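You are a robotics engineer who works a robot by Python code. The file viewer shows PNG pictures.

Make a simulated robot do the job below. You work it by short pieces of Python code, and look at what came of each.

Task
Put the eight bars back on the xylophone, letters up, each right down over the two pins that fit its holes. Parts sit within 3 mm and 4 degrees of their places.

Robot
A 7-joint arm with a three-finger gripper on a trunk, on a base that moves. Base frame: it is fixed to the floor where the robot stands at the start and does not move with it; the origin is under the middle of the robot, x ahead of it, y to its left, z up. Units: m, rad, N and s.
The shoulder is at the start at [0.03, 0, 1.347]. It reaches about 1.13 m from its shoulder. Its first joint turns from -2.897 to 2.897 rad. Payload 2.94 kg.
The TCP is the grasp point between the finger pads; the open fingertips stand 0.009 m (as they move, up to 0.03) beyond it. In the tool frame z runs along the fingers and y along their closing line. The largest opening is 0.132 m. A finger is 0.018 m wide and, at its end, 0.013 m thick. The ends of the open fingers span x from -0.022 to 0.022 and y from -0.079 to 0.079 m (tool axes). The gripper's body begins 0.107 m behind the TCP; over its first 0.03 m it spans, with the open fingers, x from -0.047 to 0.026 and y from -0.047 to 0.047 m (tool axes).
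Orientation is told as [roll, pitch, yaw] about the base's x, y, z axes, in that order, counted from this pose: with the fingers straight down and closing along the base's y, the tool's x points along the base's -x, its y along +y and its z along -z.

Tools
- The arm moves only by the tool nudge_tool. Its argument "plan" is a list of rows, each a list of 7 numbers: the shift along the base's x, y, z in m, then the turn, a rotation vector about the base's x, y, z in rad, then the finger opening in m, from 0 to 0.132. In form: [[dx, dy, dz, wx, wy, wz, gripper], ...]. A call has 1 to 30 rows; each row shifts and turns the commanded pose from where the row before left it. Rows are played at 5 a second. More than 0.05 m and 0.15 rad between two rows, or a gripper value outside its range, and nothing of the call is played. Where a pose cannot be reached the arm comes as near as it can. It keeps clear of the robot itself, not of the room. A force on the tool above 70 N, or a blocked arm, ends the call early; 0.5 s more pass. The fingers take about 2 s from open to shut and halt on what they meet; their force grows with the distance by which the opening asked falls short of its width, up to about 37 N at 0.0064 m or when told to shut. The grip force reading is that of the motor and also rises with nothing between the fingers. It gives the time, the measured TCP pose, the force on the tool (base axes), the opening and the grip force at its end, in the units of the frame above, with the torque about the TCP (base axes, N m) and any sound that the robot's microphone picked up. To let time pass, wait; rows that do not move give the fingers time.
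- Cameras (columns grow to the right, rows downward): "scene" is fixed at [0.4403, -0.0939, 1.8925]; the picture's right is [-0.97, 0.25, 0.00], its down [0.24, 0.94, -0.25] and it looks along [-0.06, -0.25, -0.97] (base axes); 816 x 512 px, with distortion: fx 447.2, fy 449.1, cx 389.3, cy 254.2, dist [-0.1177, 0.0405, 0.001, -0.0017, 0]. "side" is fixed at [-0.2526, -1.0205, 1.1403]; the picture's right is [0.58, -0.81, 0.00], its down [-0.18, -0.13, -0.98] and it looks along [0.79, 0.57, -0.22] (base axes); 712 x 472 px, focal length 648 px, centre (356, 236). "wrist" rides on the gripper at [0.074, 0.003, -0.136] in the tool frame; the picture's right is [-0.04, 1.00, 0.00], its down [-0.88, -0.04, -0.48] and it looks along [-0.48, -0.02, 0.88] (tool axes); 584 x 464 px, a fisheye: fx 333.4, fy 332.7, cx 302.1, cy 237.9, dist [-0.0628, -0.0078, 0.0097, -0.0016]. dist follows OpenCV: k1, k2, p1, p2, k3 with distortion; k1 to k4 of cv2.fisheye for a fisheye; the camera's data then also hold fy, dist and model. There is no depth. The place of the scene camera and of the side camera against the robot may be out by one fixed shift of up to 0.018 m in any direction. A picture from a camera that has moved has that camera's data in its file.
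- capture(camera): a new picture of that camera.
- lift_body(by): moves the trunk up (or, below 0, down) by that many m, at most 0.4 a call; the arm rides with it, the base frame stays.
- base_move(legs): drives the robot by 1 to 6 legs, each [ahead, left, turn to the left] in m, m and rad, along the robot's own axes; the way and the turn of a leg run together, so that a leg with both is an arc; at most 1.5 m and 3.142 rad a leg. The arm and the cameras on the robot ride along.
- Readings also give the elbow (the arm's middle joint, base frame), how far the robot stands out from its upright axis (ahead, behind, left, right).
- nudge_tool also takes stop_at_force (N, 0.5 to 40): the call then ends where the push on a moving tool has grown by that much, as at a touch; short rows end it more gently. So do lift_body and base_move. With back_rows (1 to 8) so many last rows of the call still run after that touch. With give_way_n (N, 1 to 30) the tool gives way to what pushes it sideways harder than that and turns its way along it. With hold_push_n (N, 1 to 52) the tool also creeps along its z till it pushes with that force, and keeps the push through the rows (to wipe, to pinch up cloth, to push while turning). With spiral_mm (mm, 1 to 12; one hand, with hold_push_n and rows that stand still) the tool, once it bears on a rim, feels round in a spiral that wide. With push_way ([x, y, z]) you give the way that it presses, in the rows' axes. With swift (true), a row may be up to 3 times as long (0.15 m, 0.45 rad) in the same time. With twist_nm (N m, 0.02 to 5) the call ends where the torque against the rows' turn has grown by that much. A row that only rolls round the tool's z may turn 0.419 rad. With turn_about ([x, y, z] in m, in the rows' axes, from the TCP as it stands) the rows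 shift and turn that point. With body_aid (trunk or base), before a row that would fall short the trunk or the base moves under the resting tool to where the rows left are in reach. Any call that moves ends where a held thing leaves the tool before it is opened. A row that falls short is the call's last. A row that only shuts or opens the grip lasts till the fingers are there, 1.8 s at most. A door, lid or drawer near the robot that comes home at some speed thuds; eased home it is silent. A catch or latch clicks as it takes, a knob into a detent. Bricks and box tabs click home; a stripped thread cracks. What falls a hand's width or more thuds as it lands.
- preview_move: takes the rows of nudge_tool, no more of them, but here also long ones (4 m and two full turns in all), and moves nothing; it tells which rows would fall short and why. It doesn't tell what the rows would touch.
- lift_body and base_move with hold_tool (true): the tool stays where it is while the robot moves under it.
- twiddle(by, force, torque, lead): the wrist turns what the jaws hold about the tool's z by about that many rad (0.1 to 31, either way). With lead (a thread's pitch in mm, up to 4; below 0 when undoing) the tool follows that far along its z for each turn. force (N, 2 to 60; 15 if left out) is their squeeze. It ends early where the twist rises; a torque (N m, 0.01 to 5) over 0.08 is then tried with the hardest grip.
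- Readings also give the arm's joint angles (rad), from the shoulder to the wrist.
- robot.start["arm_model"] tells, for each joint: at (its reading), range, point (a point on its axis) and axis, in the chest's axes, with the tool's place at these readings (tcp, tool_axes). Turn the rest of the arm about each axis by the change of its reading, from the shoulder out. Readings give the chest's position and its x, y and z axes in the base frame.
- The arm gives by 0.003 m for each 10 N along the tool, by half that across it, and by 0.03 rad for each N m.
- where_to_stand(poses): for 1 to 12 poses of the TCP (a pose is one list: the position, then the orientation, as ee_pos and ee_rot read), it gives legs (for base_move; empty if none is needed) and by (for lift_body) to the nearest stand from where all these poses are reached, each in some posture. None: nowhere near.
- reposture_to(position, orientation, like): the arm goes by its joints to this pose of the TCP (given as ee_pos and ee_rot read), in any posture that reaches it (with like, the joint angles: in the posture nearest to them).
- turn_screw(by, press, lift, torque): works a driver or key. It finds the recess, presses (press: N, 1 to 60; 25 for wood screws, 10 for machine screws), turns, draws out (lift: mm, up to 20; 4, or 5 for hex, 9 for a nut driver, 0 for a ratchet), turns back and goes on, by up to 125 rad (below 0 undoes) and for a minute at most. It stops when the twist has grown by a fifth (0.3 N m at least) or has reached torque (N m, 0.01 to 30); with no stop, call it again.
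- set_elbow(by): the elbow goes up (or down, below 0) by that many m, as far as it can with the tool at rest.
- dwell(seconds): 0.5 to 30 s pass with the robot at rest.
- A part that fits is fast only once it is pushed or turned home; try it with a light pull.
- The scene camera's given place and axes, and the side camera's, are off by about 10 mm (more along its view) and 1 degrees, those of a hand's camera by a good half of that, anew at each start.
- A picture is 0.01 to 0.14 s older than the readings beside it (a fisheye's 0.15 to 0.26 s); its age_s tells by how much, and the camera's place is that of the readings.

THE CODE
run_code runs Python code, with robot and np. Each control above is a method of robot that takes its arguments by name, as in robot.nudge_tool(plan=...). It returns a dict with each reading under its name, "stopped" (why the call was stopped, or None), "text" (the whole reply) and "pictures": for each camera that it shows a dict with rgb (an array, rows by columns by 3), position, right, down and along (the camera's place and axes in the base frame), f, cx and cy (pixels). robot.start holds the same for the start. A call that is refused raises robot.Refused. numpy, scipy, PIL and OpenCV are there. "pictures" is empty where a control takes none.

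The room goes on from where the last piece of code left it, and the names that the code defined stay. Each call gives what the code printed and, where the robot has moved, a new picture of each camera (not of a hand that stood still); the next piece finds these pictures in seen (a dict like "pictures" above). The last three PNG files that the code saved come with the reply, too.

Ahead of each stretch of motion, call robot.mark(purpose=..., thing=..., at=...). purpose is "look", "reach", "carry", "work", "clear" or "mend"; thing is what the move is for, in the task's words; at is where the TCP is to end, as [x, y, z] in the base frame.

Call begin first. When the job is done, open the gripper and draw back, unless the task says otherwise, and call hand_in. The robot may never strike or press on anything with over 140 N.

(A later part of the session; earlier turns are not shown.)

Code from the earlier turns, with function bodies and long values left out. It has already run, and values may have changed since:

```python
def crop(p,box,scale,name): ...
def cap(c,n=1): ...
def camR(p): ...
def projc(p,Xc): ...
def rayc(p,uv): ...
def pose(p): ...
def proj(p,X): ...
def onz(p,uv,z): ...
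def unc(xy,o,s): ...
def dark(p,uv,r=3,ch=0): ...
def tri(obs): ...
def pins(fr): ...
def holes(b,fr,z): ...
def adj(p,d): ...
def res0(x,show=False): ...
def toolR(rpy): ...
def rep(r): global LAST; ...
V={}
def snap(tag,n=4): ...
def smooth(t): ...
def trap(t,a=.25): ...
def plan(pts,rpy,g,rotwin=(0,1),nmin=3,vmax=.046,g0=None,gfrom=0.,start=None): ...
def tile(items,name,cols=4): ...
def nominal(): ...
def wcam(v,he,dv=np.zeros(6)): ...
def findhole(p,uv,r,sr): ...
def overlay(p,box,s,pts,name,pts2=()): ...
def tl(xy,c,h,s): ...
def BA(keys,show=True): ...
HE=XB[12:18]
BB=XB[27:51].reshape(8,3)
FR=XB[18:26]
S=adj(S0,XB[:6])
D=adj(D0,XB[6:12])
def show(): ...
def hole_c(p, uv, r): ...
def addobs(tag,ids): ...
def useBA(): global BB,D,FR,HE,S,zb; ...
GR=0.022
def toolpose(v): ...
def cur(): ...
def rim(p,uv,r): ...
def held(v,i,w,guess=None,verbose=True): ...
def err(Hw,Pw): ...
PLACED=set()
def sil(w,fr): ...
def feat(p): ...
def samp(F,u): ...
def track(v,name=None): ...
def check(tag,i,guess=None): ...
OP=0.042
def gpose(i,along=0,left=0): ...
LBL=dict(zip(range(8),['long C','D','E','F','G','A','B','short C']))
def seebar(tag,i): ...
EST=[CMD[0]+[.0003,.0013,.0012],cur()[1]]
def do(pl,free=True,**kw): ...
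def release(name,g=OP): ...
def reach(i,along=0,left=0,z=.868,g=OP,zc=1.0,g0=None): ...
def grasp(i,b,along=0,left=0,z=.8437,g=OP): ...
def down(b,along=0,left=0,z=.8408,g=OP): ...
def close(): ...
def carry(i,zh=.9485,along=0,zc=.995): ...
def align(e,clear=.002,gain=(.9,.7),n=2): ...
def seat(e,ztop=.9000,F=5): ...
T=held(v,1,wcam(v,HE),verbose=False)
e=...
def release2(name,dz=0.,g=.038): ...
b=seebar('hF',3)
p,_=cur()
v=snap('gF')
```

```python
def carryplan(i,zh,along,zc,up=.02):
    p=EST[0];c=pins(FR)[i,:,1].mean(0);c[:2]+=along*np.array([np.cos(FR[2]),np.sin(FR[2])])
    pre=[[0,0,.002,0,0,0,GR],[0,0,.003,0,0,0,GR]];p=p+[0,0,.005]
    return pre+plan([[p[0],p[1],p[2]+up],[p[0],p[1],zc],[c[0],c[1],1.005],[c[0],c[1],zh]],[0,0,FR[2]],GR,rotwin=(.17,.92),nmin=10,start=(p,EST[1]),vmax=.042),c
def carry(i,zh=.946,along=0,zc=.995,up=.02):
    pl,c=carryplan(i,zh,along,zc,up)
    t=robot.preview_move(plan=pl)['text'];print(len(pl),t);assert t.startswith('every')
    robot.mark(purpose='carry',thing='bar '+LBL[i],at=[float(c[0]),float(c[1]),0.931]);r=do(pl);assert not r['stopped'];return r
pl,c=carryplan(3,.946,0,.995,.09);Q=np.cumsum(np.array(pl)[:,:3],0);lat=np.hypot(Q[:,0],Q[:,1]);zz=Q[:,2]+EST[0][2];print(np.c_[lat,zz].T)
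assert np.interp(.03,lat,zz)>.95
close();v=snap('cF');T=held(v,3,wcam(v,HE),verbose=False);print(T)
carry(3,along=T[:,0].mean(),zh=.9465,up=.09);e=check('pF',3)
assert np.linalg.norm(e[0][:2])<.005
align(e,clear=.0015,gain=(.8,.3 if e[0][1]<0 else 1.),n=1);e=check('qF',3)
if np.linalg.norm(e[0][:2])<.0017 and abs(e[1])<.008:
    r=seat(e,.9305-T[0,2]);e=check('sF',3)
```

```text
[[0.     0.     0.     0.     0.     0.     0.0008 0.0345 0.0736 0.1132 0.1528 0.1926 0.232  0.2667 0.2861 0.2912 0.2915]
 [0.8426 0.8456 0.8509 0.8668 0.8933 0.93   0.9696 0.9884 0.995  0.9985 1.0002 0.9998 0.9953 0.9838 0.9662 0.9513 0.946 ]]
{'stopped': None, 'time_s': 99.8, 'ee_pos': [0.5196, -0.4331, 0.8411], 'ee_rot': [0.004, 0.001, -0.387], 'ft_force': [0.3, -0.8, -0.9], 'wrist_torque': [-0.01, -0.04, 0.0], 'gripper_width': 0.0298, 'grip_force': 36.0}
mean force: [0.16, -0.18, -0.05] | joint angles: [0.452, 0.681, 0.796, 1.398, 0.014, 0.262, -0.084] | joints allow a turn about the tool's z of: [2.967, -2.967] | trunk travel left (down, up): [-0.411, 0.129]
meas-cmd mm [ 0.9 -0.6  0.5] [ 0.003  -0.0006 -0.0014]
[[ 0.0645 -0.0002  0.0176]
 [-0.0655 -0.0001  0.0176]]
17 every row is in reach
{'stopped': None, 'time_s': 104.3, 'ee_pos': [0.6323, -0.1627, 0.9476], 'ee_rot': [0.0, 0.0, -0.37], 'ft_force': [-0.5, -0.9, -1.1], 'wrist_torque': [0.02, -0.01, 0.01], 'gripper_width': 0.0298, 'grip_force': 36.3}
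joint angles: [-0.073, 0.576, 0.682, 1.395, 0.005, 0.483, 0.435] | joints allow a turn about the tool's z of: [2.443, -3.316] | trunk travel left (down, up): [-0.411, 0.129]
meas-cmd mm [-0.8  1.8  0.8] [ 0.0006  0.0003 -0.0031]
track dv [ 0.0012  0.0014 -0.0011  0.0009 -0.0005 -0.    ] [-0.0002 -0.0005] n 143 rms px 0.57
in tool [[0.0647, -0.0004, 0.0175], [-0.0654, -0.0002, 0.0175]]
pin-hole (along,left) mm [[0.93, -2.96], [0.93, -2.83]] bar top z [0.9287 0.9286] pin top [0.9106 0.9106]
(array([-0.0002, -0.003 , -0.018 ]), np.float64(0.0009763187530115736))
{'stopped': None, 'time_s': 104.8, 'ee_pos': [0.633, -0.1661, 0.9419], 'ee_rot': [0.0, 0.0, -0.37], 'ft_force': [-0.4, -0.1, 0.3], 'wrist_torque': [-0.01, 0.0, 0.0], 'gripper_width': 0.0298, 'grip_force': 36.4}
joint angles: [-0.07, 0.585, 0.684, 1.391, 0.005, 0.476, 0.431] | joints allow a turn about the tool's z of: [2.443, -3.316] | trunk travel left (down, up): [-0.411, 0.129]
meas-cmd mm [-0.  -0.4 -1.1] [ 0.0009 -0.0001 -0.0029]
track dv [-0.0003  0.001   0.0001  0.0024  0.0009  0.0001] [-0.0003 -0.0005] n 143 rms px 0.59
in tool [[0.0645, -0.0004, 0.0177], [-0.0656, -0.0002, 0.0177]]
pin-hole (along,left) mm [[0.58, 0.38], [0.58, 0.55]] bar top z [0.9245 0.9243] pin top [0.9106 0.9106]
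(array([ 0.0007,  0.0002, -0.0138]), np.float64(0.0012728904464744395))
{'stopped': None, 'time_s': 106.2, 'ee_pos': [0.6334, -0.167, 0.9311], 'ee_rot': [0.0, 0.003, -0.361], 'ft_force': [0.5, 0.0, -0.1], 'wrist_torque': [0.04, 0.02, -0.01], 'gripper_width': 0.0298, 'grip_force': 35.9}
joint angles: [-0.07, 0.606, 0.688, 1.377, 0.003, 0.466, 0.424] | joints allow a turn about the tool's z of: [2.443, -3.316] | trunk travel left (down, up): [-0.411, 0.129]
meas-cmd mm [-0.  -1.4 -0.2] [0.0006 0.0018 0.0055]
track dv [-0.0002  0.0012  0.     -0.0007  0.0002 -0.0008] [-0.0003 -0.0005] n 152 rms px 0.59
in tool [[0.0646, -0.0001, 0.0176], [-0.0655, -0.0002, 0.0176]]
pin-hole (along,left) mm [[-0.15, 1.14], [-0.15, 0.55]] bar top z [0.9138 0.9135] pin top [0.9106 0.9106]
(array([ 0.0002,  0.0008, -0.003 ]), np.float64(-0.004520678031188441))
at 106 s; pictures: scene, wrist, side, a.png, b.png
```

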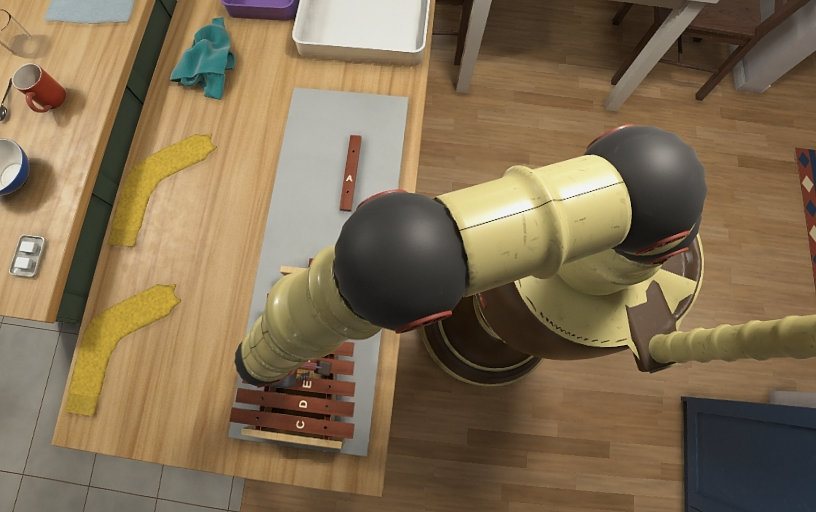

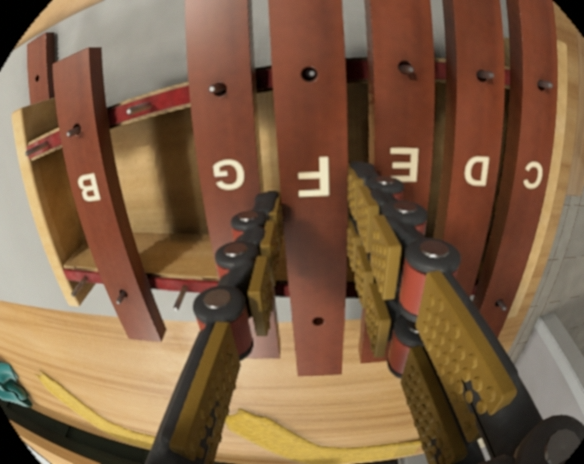

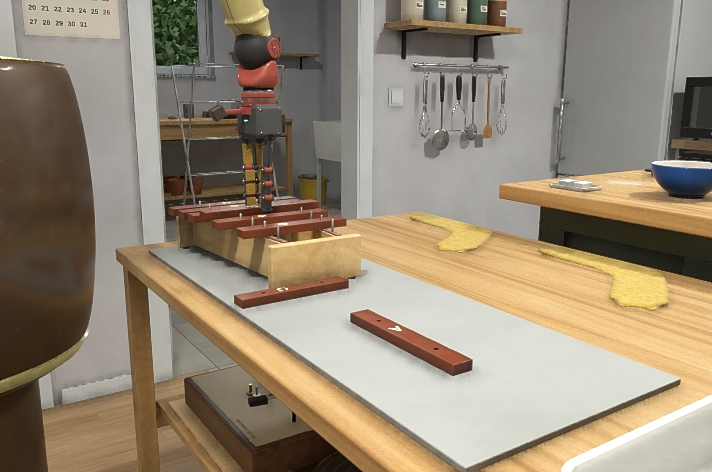

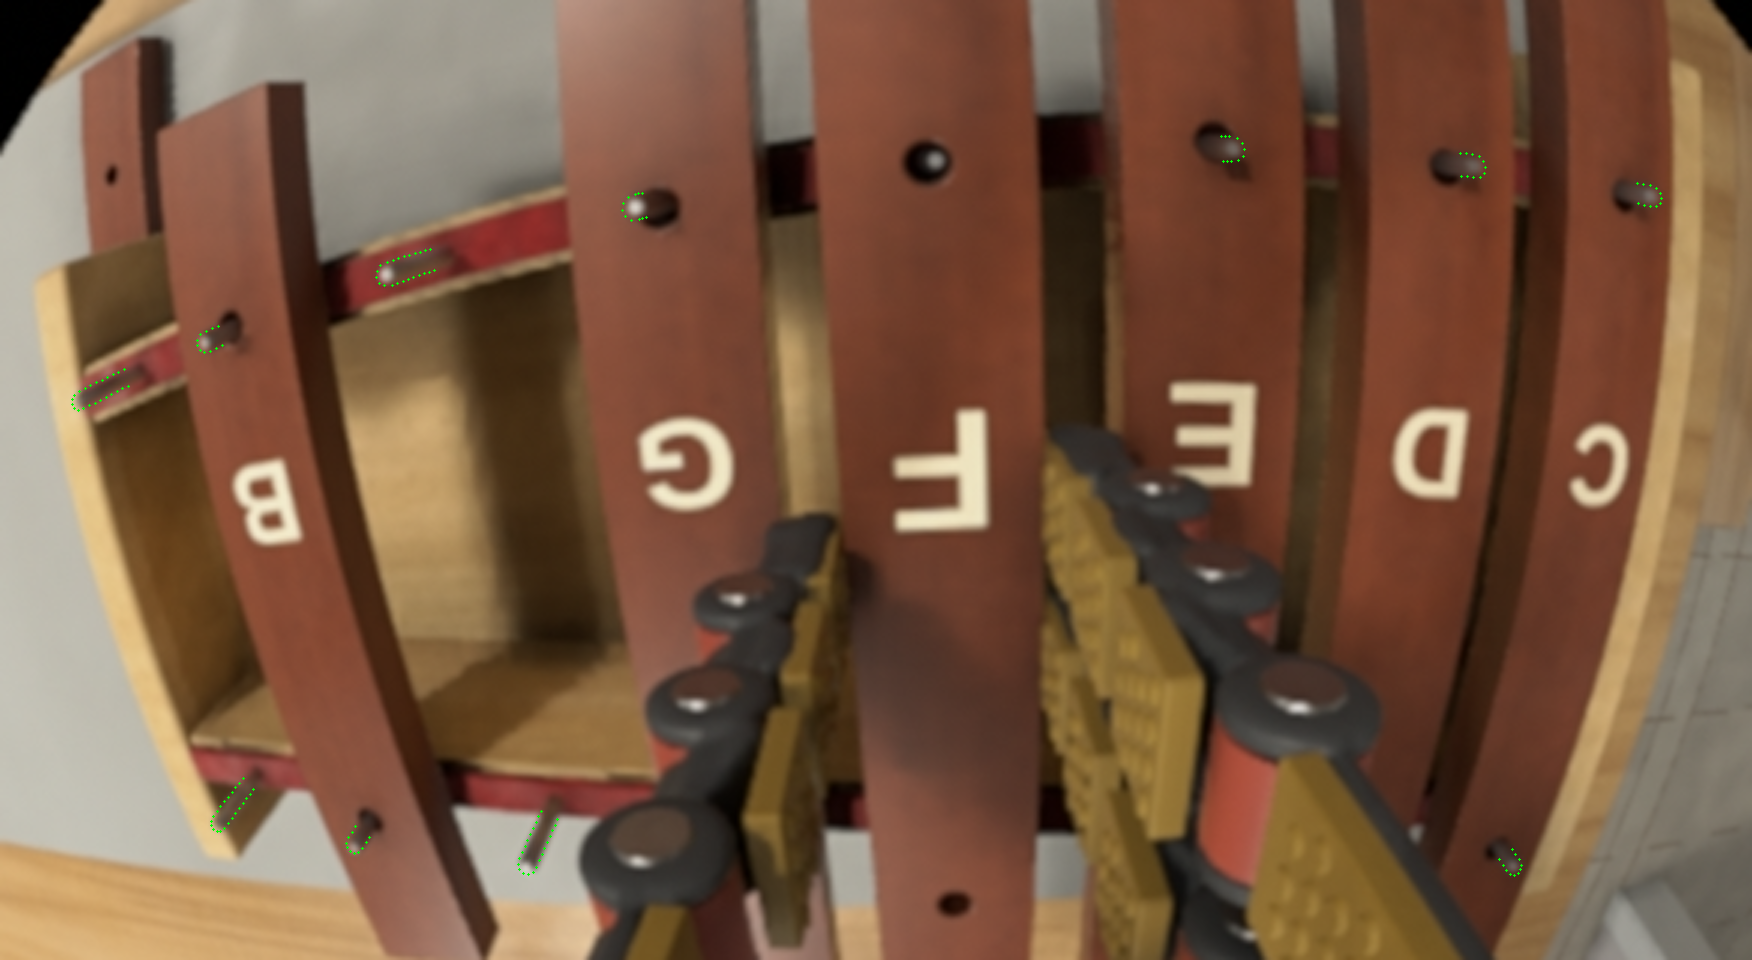

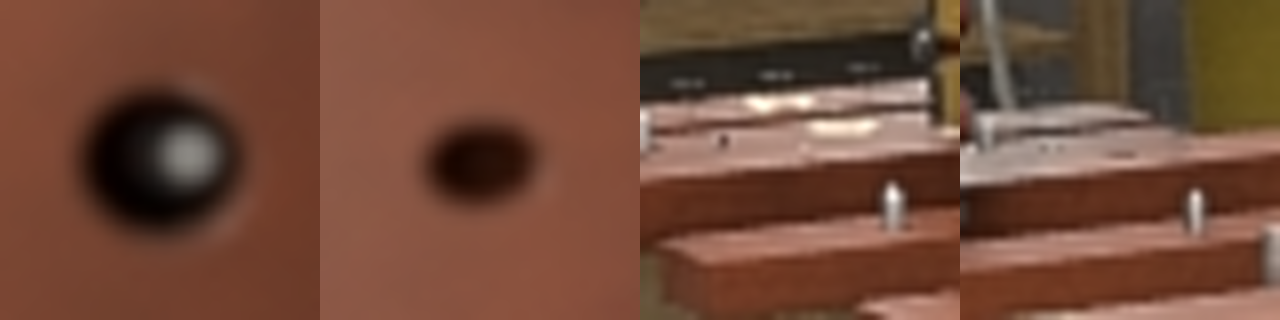

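```python
release2('F');v=snap('oF')
crop(v['side'],(160,170,380,290),6,'a.png')
```

```text
{'stopped': None, 'time_s': 107.0, 'ee_pos': [0.6334, -0.1666, 0.9315], 'ee_rot': [-0.002, 0.003, -0.361], 'ft_force': [0.1, 0.1, -0.6], 'wrist_torque': [-0.05, -0.02, 0.02], 'gripper_width': 0.0381, 'grip_force': 0.0}
mean force: [0.02, -0.01, -0.25] | joint angles: [-0.072, 0.606, 0.686, 1.377, 0.0, 0.468, 0.428] | joints allow a turn about the tool's z of: [2.443, -3.316] | trunk travel left (down, up): [-0.411, 0.129]
meas-cmd mm [-0.  -1.   0.2] [-0.0011  0.0026  0.0058]
at 107 s; pictures: scene, wrist, side, a.png
```

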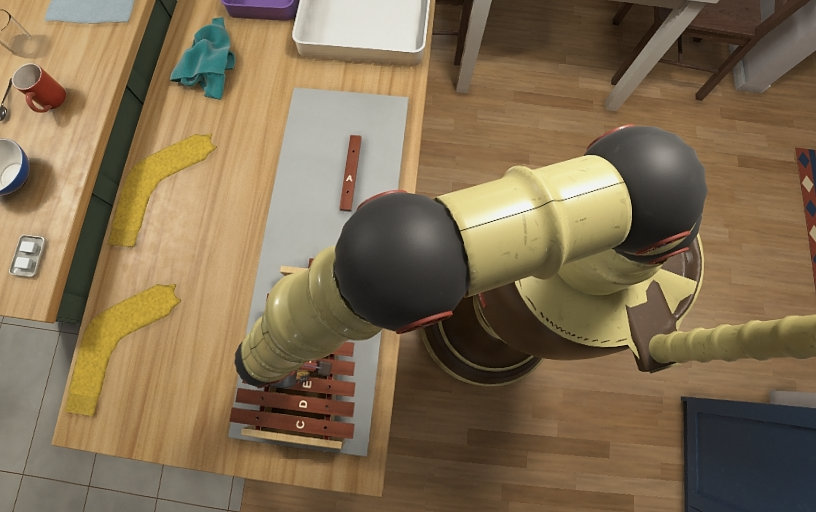

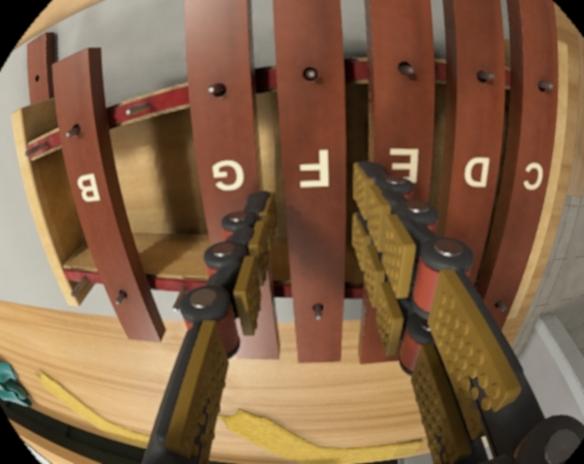

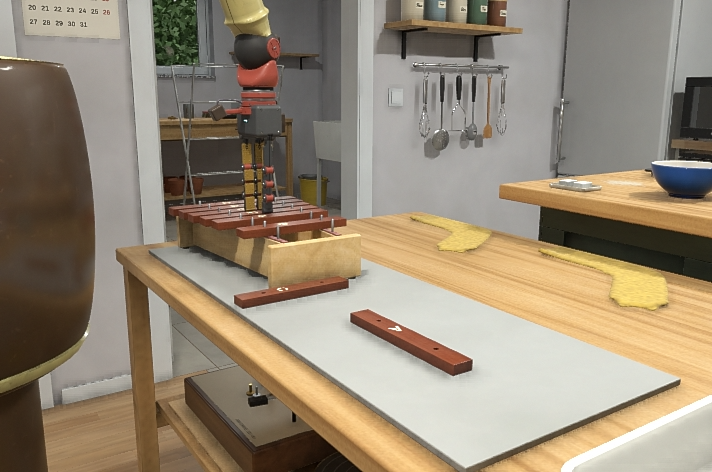

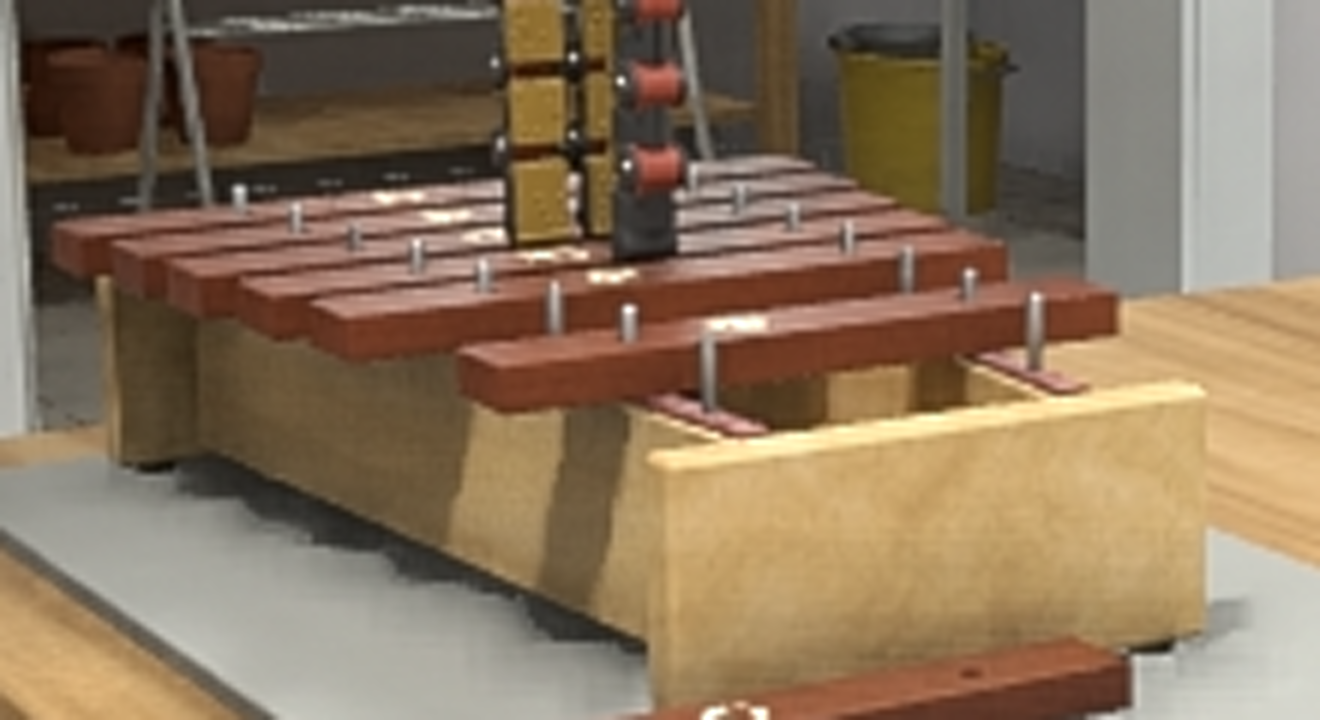

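```python
PLACED.add(3)
reach(5,z=.866,zc=1.0);b=seebar('hA',5)
p,_=cur();assert np.linalg.norm(p[:2]-b[:2])<.006
r=down(b);v=snap('gA');T=held(v,5,wcam(v,HE),verbose=False);print(T);assert T[0,2]<.0195 and abs(r['ft_force'][2])<3
close();v=snap('cA');T=held(v,5,wcam(v,HE),verbose=False);print(T)
carry(5,along=T[:,0].mean(),zh=.9465,zc=1.005);e=check('pA',5)
assert np.linalg.norm(e[0][:2])<.005
align(e,clear=.0015,gain=(.8,.3 if e[0][1]<0 else 1.),n=1);e=check('qA',5)
if np.linalg.norm(e[0][:2])<.0017 and abs(e[1])<.008:
    r=seat(e,.9305-T[0,2]);e=check('sA',5)
```

```text
18 every row is in reach
{'stopped': None, 'time_s': 111.7, 'ee_pos': [0.4214, -0.6162, 0.8671], 'ee_rot': [-0.002, -0.002, -1.933], 'ft_force': [0.1, -0.4, 0.0], 'wrist_torque': [-0.04, 0.01, 0.0], 'gripper_width': 0.0419, 'grip_force': 0.1}
joint angles: [0.829, 0.682, 0.749, 1.36, -0.002, 0.347, 1.1] | joints allow a turn about the tool's z of: [1.92, -4.014] | trunk travel left (down, up): [-0.411, 0.129]
meas-cmd mm [-0.7 -0.5  1.1] [-0.0011  0.0017 -0.0025]
bar seen [ 0.4221 -0.6152  0.8232] -1.9308220669695078 model [ 0.4223 -0.6155 -1.9302] spacing 0.11851162849718906 0.11740910427859721
in tool [[0.0604, 0.0001, 0.0438], [-0.0581, 0.0003, 0.044]]
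{'stopped': None, 'time_s': 112.6, 'ee_pos': [0.423, -0.6137, 0.8418], 'ee_rot': [-0.002, -0.001, -1.931], 'ft_force': [0.5, 0.0, 0.0], 'wrist_torque': [-0.03, 0.01, 0.0], 'gripper_width': 0.0419, 'grip_force': 0.0}
joint angles: [0.827, 0.737, 0.754, 1.325, -0.002, 0.325, 1.101] | joints allow a turn about the tool's z of: [1.92, -4.014] | trunk travel left (down, up): [-0.411, 0.129]
meas-cmd mm [0.3 1.  1.5] [-0.0002  0.0016 -0.0008]
[[ 0.0579  0.0007  0.018 ]
 [-0.0595  0.0008  0.018 ]]
{'stopped': None, 'time_s': 114.1, 'ee_pos': [0.4236, -0.6148, 0.8397], 'ee_rot': [-0.006, 0.0, -1.931], 'ft_force': [0.0, 0.1, 0.2], 'wrist_torque': [-0.03, 0.0, 0.0], 'gripper_width': 0.0297, 'grip_force': 35.3}
mean force: [0.38, -0.13, 0.22] | joint angles: [0.827, 0.74, 0.752, 1.321, -0.003, 0.328, 1.103] | joints allow a turn about the tool's z of: [1.92, -4.014] | trunk travel left (down, up): [-0.411, 0.129]
meas-cmd mm [ 0.9  0.1 -0.6] [ 0.0024  0.0047 -0.0006]
[[ 0.0574 -0.0001  0.0164]
 [-0.06   -0.0002  0.0164]]
20 every row is in reach
{'stopped': None, 'time_s': 119.2, 'ee_pos': [0.6008, -0.2468, 0.9463], 'ee_rot': [-0.005, -0.003, -0.366], 'ft_force': [0.4, 0.4, -0.9], 'wrist_torque': [0.0, 0.0, 0.0], 'gripper_width': 0.0297, 'grip_force': 35.9}
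joint angles: [0.07, 0.515, 0.726, 1.47, -0.007, 0.424, 0.298] | joints allow a turn about the tool's z of: [2.618, -3.142] | trunk travel left (down, up): [-0.411, 0.129]
meas-cmd mm [-0.8 -1.9 -0.3] [-0.0045 -0.0014  0.0002]
track dv [ 0.0004  0.0014 -0.0001  0.0014  0.0005  0.002 ] [-0.0001 -0.0004] n 115 rms px 0.58
in tool [[0.0577, -0.0002, 0.0162], [-0.0598, -0.0003, 0.0162]]
pin-hole (along,left) mm [[0.4, 0.98], [0.4, 0.81]] bar top z [0.9298 0.93  ] pin top [0.9106 0.9106]
(array([ 0.0007,  0.0007, -0.0193]), np.float64(-0.0014555157716813483))
{'stopped': None, 'time_s': 119.8, 'ee_pos': [0.6023, -0.2464, 0.9416], 'ee_rot': [-0.005, -0.003, -0.366], 'ft_force': [-1.3, 1.1, -0.4], 'wrist_torque': [0.01, 0.03, -0.01], 'gripper_width': 0.0297, 'grip_force': 35.4}
joint angles: [0.07, 0.525, 0.726, 1.463, -0.009, 0.419, 0.3] | joints allow a turn about the tool's z of: [2.618, -3.316] | trunk travel left (down, up): [-0.411, 0.129]
meas-cmd mm [ 0.2 -1.9 -0.2] [-0.004  -0.0006  0.0012]
track dv [-0.0002  0.0005 -0.0015  0.0012 -0.0008  0.0022] [-0.0001 -0.0003] n 113 rms px 0.64
in tool [[0.0576, -0.0001, 0.0162], [-0.0598, -0.0003, 0.0162]]
pin-hole (along,left) mm [[-0.63, 1.08], [-0.63, 1.0]] bar top z [0.9236 0.924 ] pin top [0.9106 0.9106]
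(array([-0.0002,  0.0012, -0.0132]), np.float64(-0.0006308299215873059))
{'stopped': None, 'time_s': 121.0, 'ee_pos': [0.6021, -0.2431, 0.9313], 'ee_rot': [-0.005, -0.003, -0.366], 'ft_force': [-0.3, 0.4, 0.1], 'wrist_torque': [0.03, 0.01, 0.02], 'gripper_width': 0.0297, 'grip_force': 36.2}
joint angles: [0.066, 0.541, 0.731, 1.452, -0.009, 0.407, 0.304] | joints allow a turn about the tool's z of: [2.618, -3.316] | trunk travel left (down, up): [-0.411, 0.129]
meas-cmd mm [ 0.3  0.5 -0.6] [-0.0026 -0.0017  0.0017]
track dv [-0.0008 -0.0005  0.0003 -0.0002 -0.0004  0.0014] [-0.0001 -0.0004] n 114 rms px 0.67
in tool [[0.0576, -0.0002, 0.0162], [-0.0598, -0.0003, 0.0162]]
pin-hole (along,left) mm [[0.54, -0.4], [0.54, -0.5]] bar top z [0.9152 0.9157] pin top [0.9106 0.9106]
(array([ 0.0003, -0.0006, -0.0048]), np.float64(-0.0008829290456969785))
at 121 s; pictures: scene, wrist, side, a.png, b.png
```

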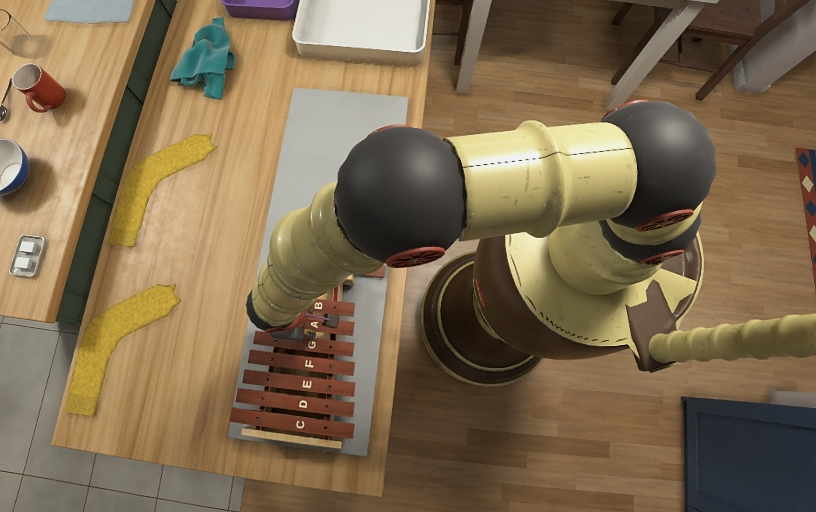

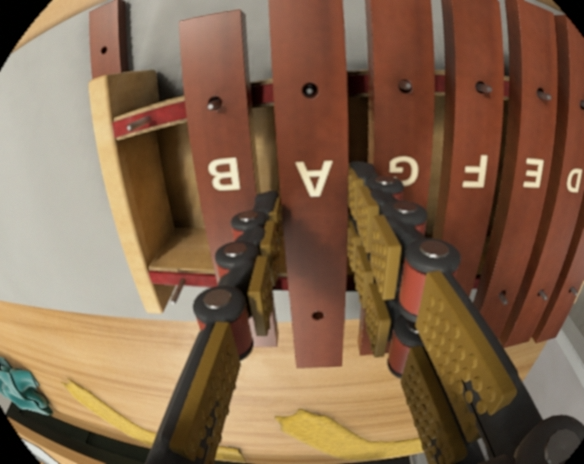

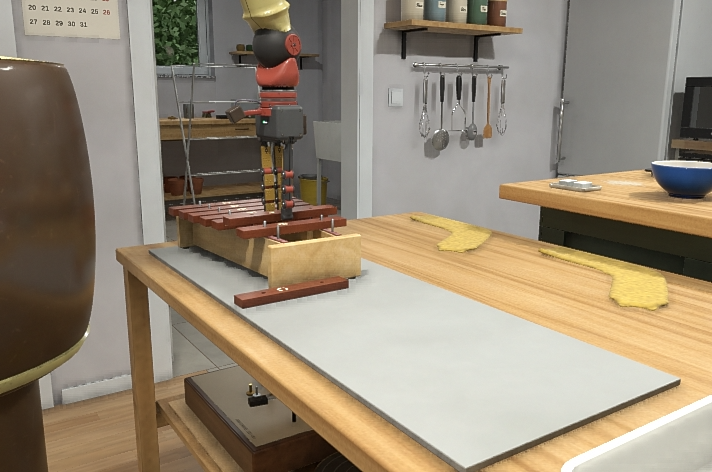

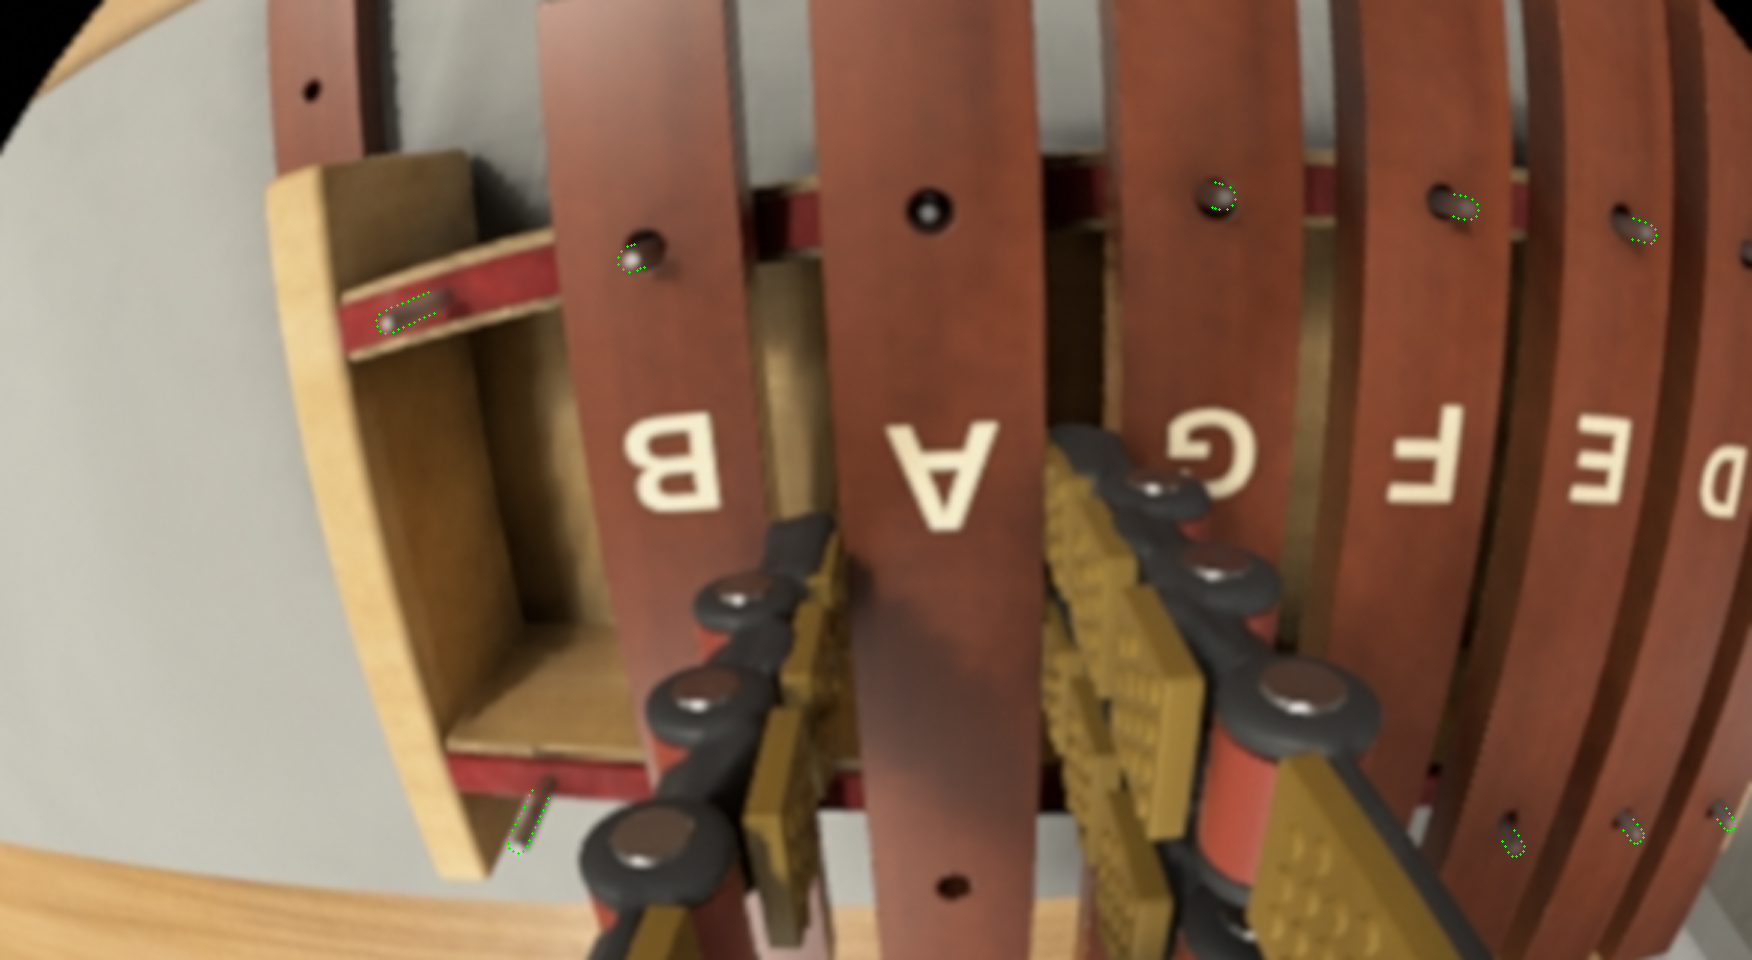

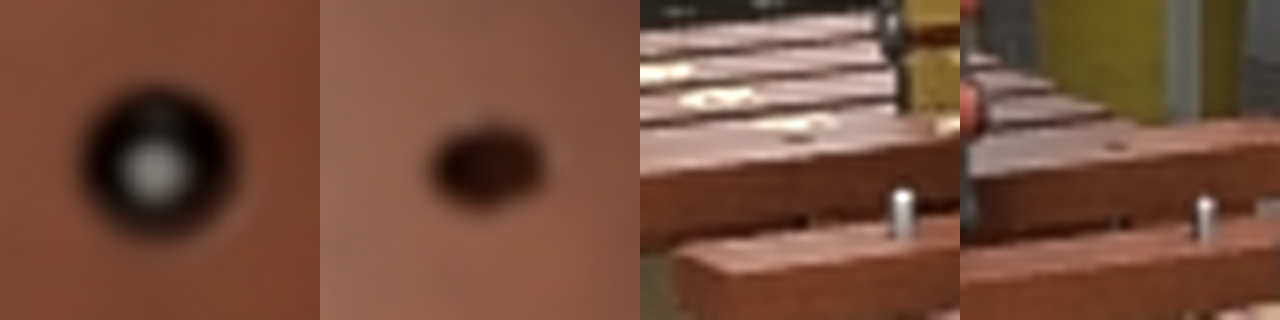

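```python
release2('A');PLACED.add(5);v=snap('oA')
crop(v['side'],(160,170,380,320),6,'a.png')
b=BB[7];u=np.array([np.cos(b[2]),np.sin(b[2])]);M=np.array([u,[-u[1],u[0]]])
wB=wcam(V['sB'],HE);wA=wcam(V['sA'],HE);wF=wcam(V['gF'],HE)
Xn=tri([(wB,unc((410,122),(0,20),3)),(wA,unc((266,186),(0,20),3)),(wF,(562,75)),(S,unc((797,142),(220,250),6))])
Xf=tri([(wA,unc((441,877),(0,20),3)),(S,unc((365,95),(220,250),6)),(D,unc((1003,273),(160,180),5))])
print('near corner',Xn,M@(Xn[:2]-b[:2]));print('far corner',Xf,M@(Xf[:2]-b[:2]))
for w_,q in((wB,unc((410,122),(0,20),3)),(wA,unc((266,186),(0,20),3)),(wB,unc((487,100),(0,20),3))): print(M@(onz(w_,q,.885)[0,:2]-b[:2]))
crop(V['gF']['wrist'],(370,0,584,400),3,'b.png')
```

```text
{'stopped': None, 'time_s': 121.8, 'ee_pos': [0.6019, -0.2434, 0.9315], 'ee_rot': [-0.005, -0.003, -0.366], 'ft_force': [0.1, 0.8, 0.0], 'wrist_torque': [0.01, -0.01, -0.02], 'gripper_width': 0.0381, 'grip_force': 0.0}
mean force: [-0.26, 0.06, -0.44] | joint angles: [0.066, 0.543, 0.731, 1.452, -0.01, 0.408, 0.305] | joints allow a turn about the tool's z of: [2.618, -3.316] | trunk travel left (down, up): [-0.411, 0.129]
meas-cmd mm [ 0.1  0.2 -0.4] [-0.0029 -0.0013  0.0017]
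near corner [ 0.4781 -0.3343  0.8831] [-0.0229  0.0265]
far corner [ 0.6363 -0.3934  0.8857] [0.146  0.0251]
[-0.0228  0.0267]
[-0.0222  0.0284]
[-0.0229  0.0416]
at 122 s; pictures: scene, wrist, side, a.png, b.png
```

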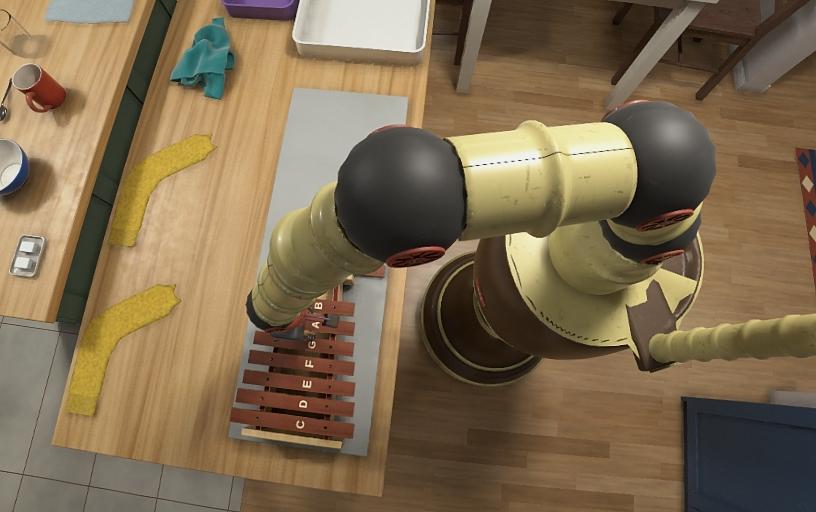

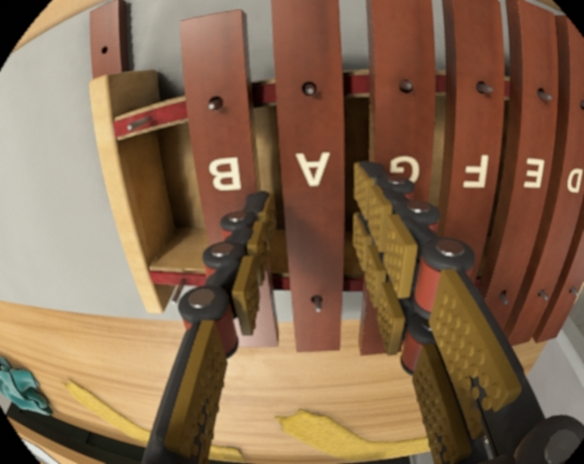

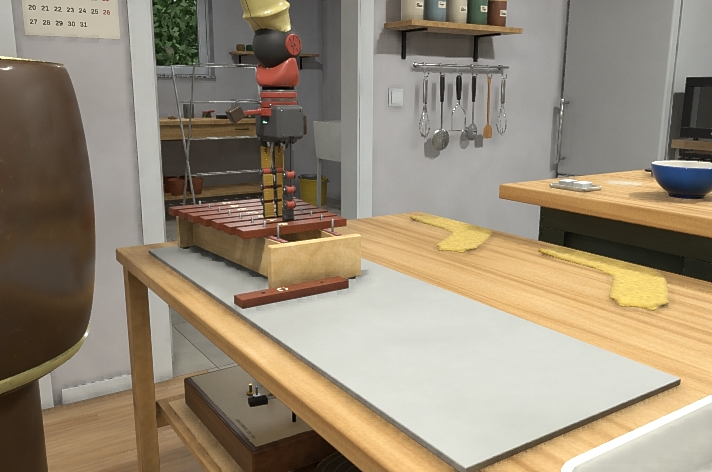

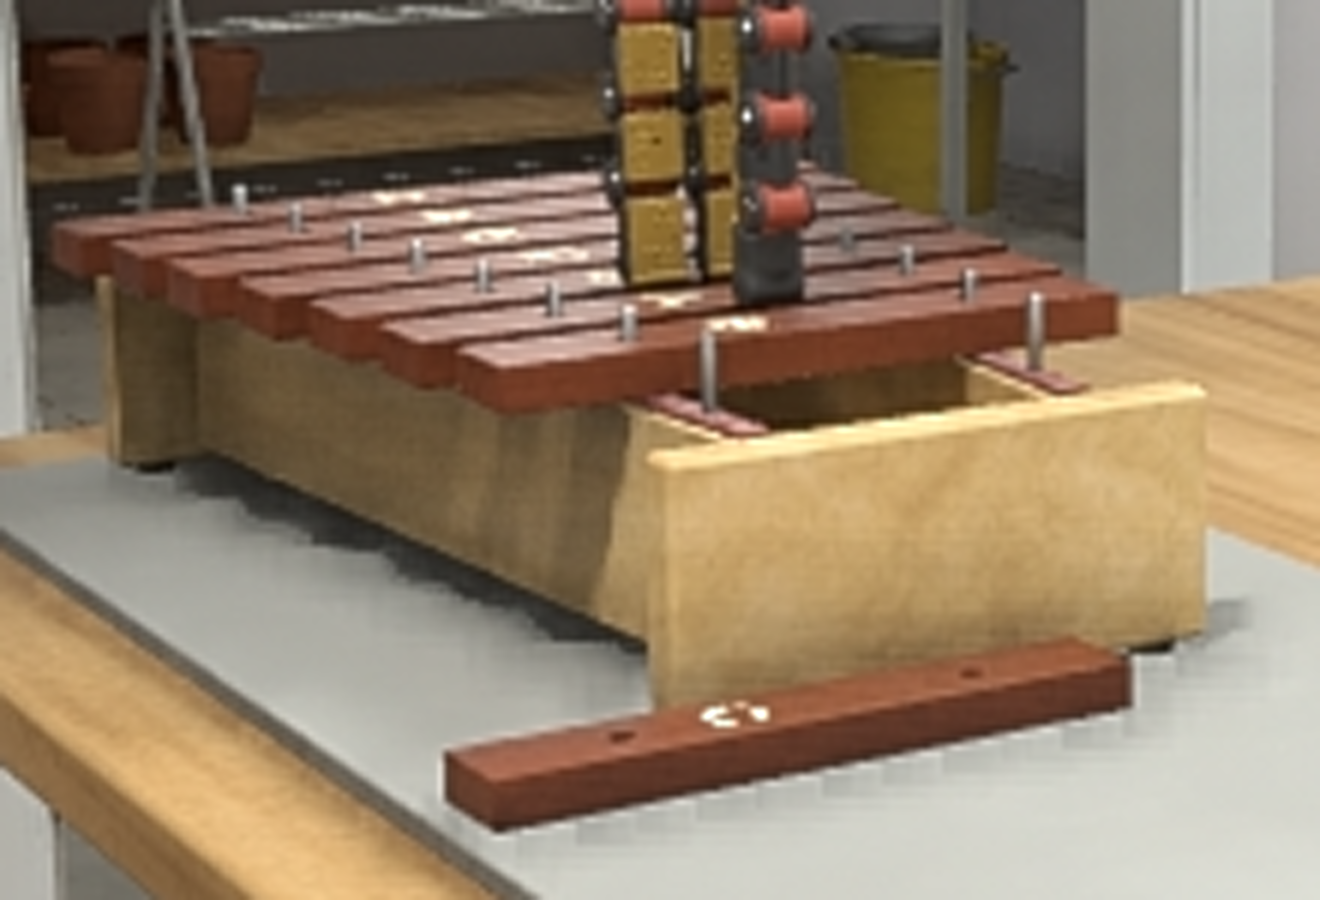

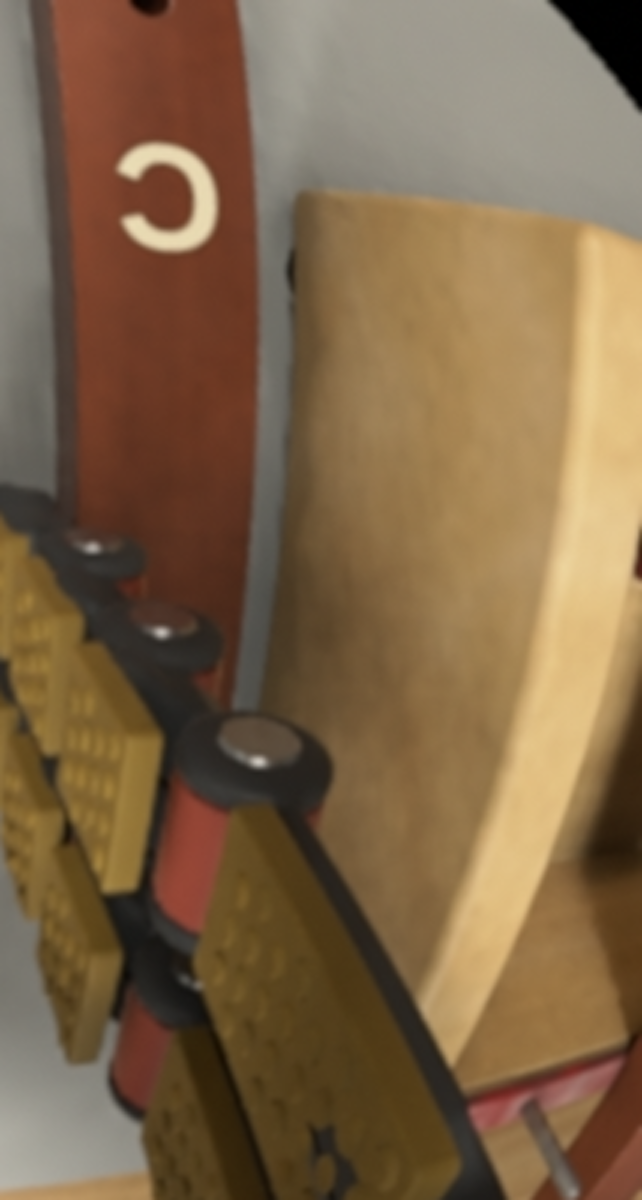

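```python
AL=-.055
p=EST[0];c,a=gpose(7,AL)
pl=plan([[p[0],p[1],.975],[c[0],c[1],.985],[c[0],c[1],.922]],[0,0,a],OP,nmin=8,start=EST)
Q=p+np.cumsum(np.array(pl)[:,:3],0);print(np.c_[(Q[:,:2]-BB[7,:2])@M.T,Q[:,2]].T)
t=robot.preview_move(plan=pl+[[0,0,-.082,0,0,0,OP]])['text'];print(t);assert t.startswith('every')
robot.mark(purpose='reach',thing='bar short C',at=[float(c[0]),float(c[1]),.841]);r=do(pl)
b=seebar('hC2',7);v=V['hC2'];w=wcam(v,HE)
fp=np.array([[x,y,z] for x in(-.026,) for y in(.021,.043) for z in(w['tt'][2]-.885,w['tt'][2]-.812)])
overlay(w,(200,80,500,380),4,proj(w,w['tt']+fp@w['Rt'].T),'a.png',proj(w,np.array([[*Xn[:2],.885],[*Xn[:2],.814]])))
crop(v['side'],(200,180,380,320),6,'b.png')
```

```text
[[ 0.0616  0.0492  0.0254  0.0004 -0.0245 -0.0467 -0.0546 -0.055 ]
 [ 0.1522  0.136   0.1049  0.0724  0.0398  0.0108  0.0006  0.    ]
 [ 0.9421  0.9643  0.9763  0.9802  0.9775  0.9598  0.9323  0.922 ]]
every row is in reach
{'stopped': None, 'time_s': 124.7, 'ee_pos': [0.4396, -0.3485, 0.9208], 'ee_rot': [0.003, -0.001, -0.347], 'ft_force': [-0.6, 0.4, -0.3], 'wrist_torque': [0.01, 0.0, 0.0], 'gripper_width': 0.042, 'grip_force': 0.1}
joint angles: [0.353, 0.346, 0.89, 1.737, 0.023, 0.164, -0.031] | joints allow a turn about the tool's z of: [2.967, -2.967] | trunk travel left (down, up): [-0.411, 0.129]
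meas-cmd mm [ 0.7 -0.5 -0.8] [ 0.0023 -0.0025  0.0021]
bar seen [ 0.4905 -0.3666  0.8232] -0.34862262339645 model [ 0.4906 -0.367  -0.3493] spacing 0.10492942362807152 0.10474153889096333
in tool [[-0.0014, 0.0002, 0.098], [-0.1063, 0.0, 0.0981]]
at 125 s; pictures: scene, wrist, side, a.png, b.png
```

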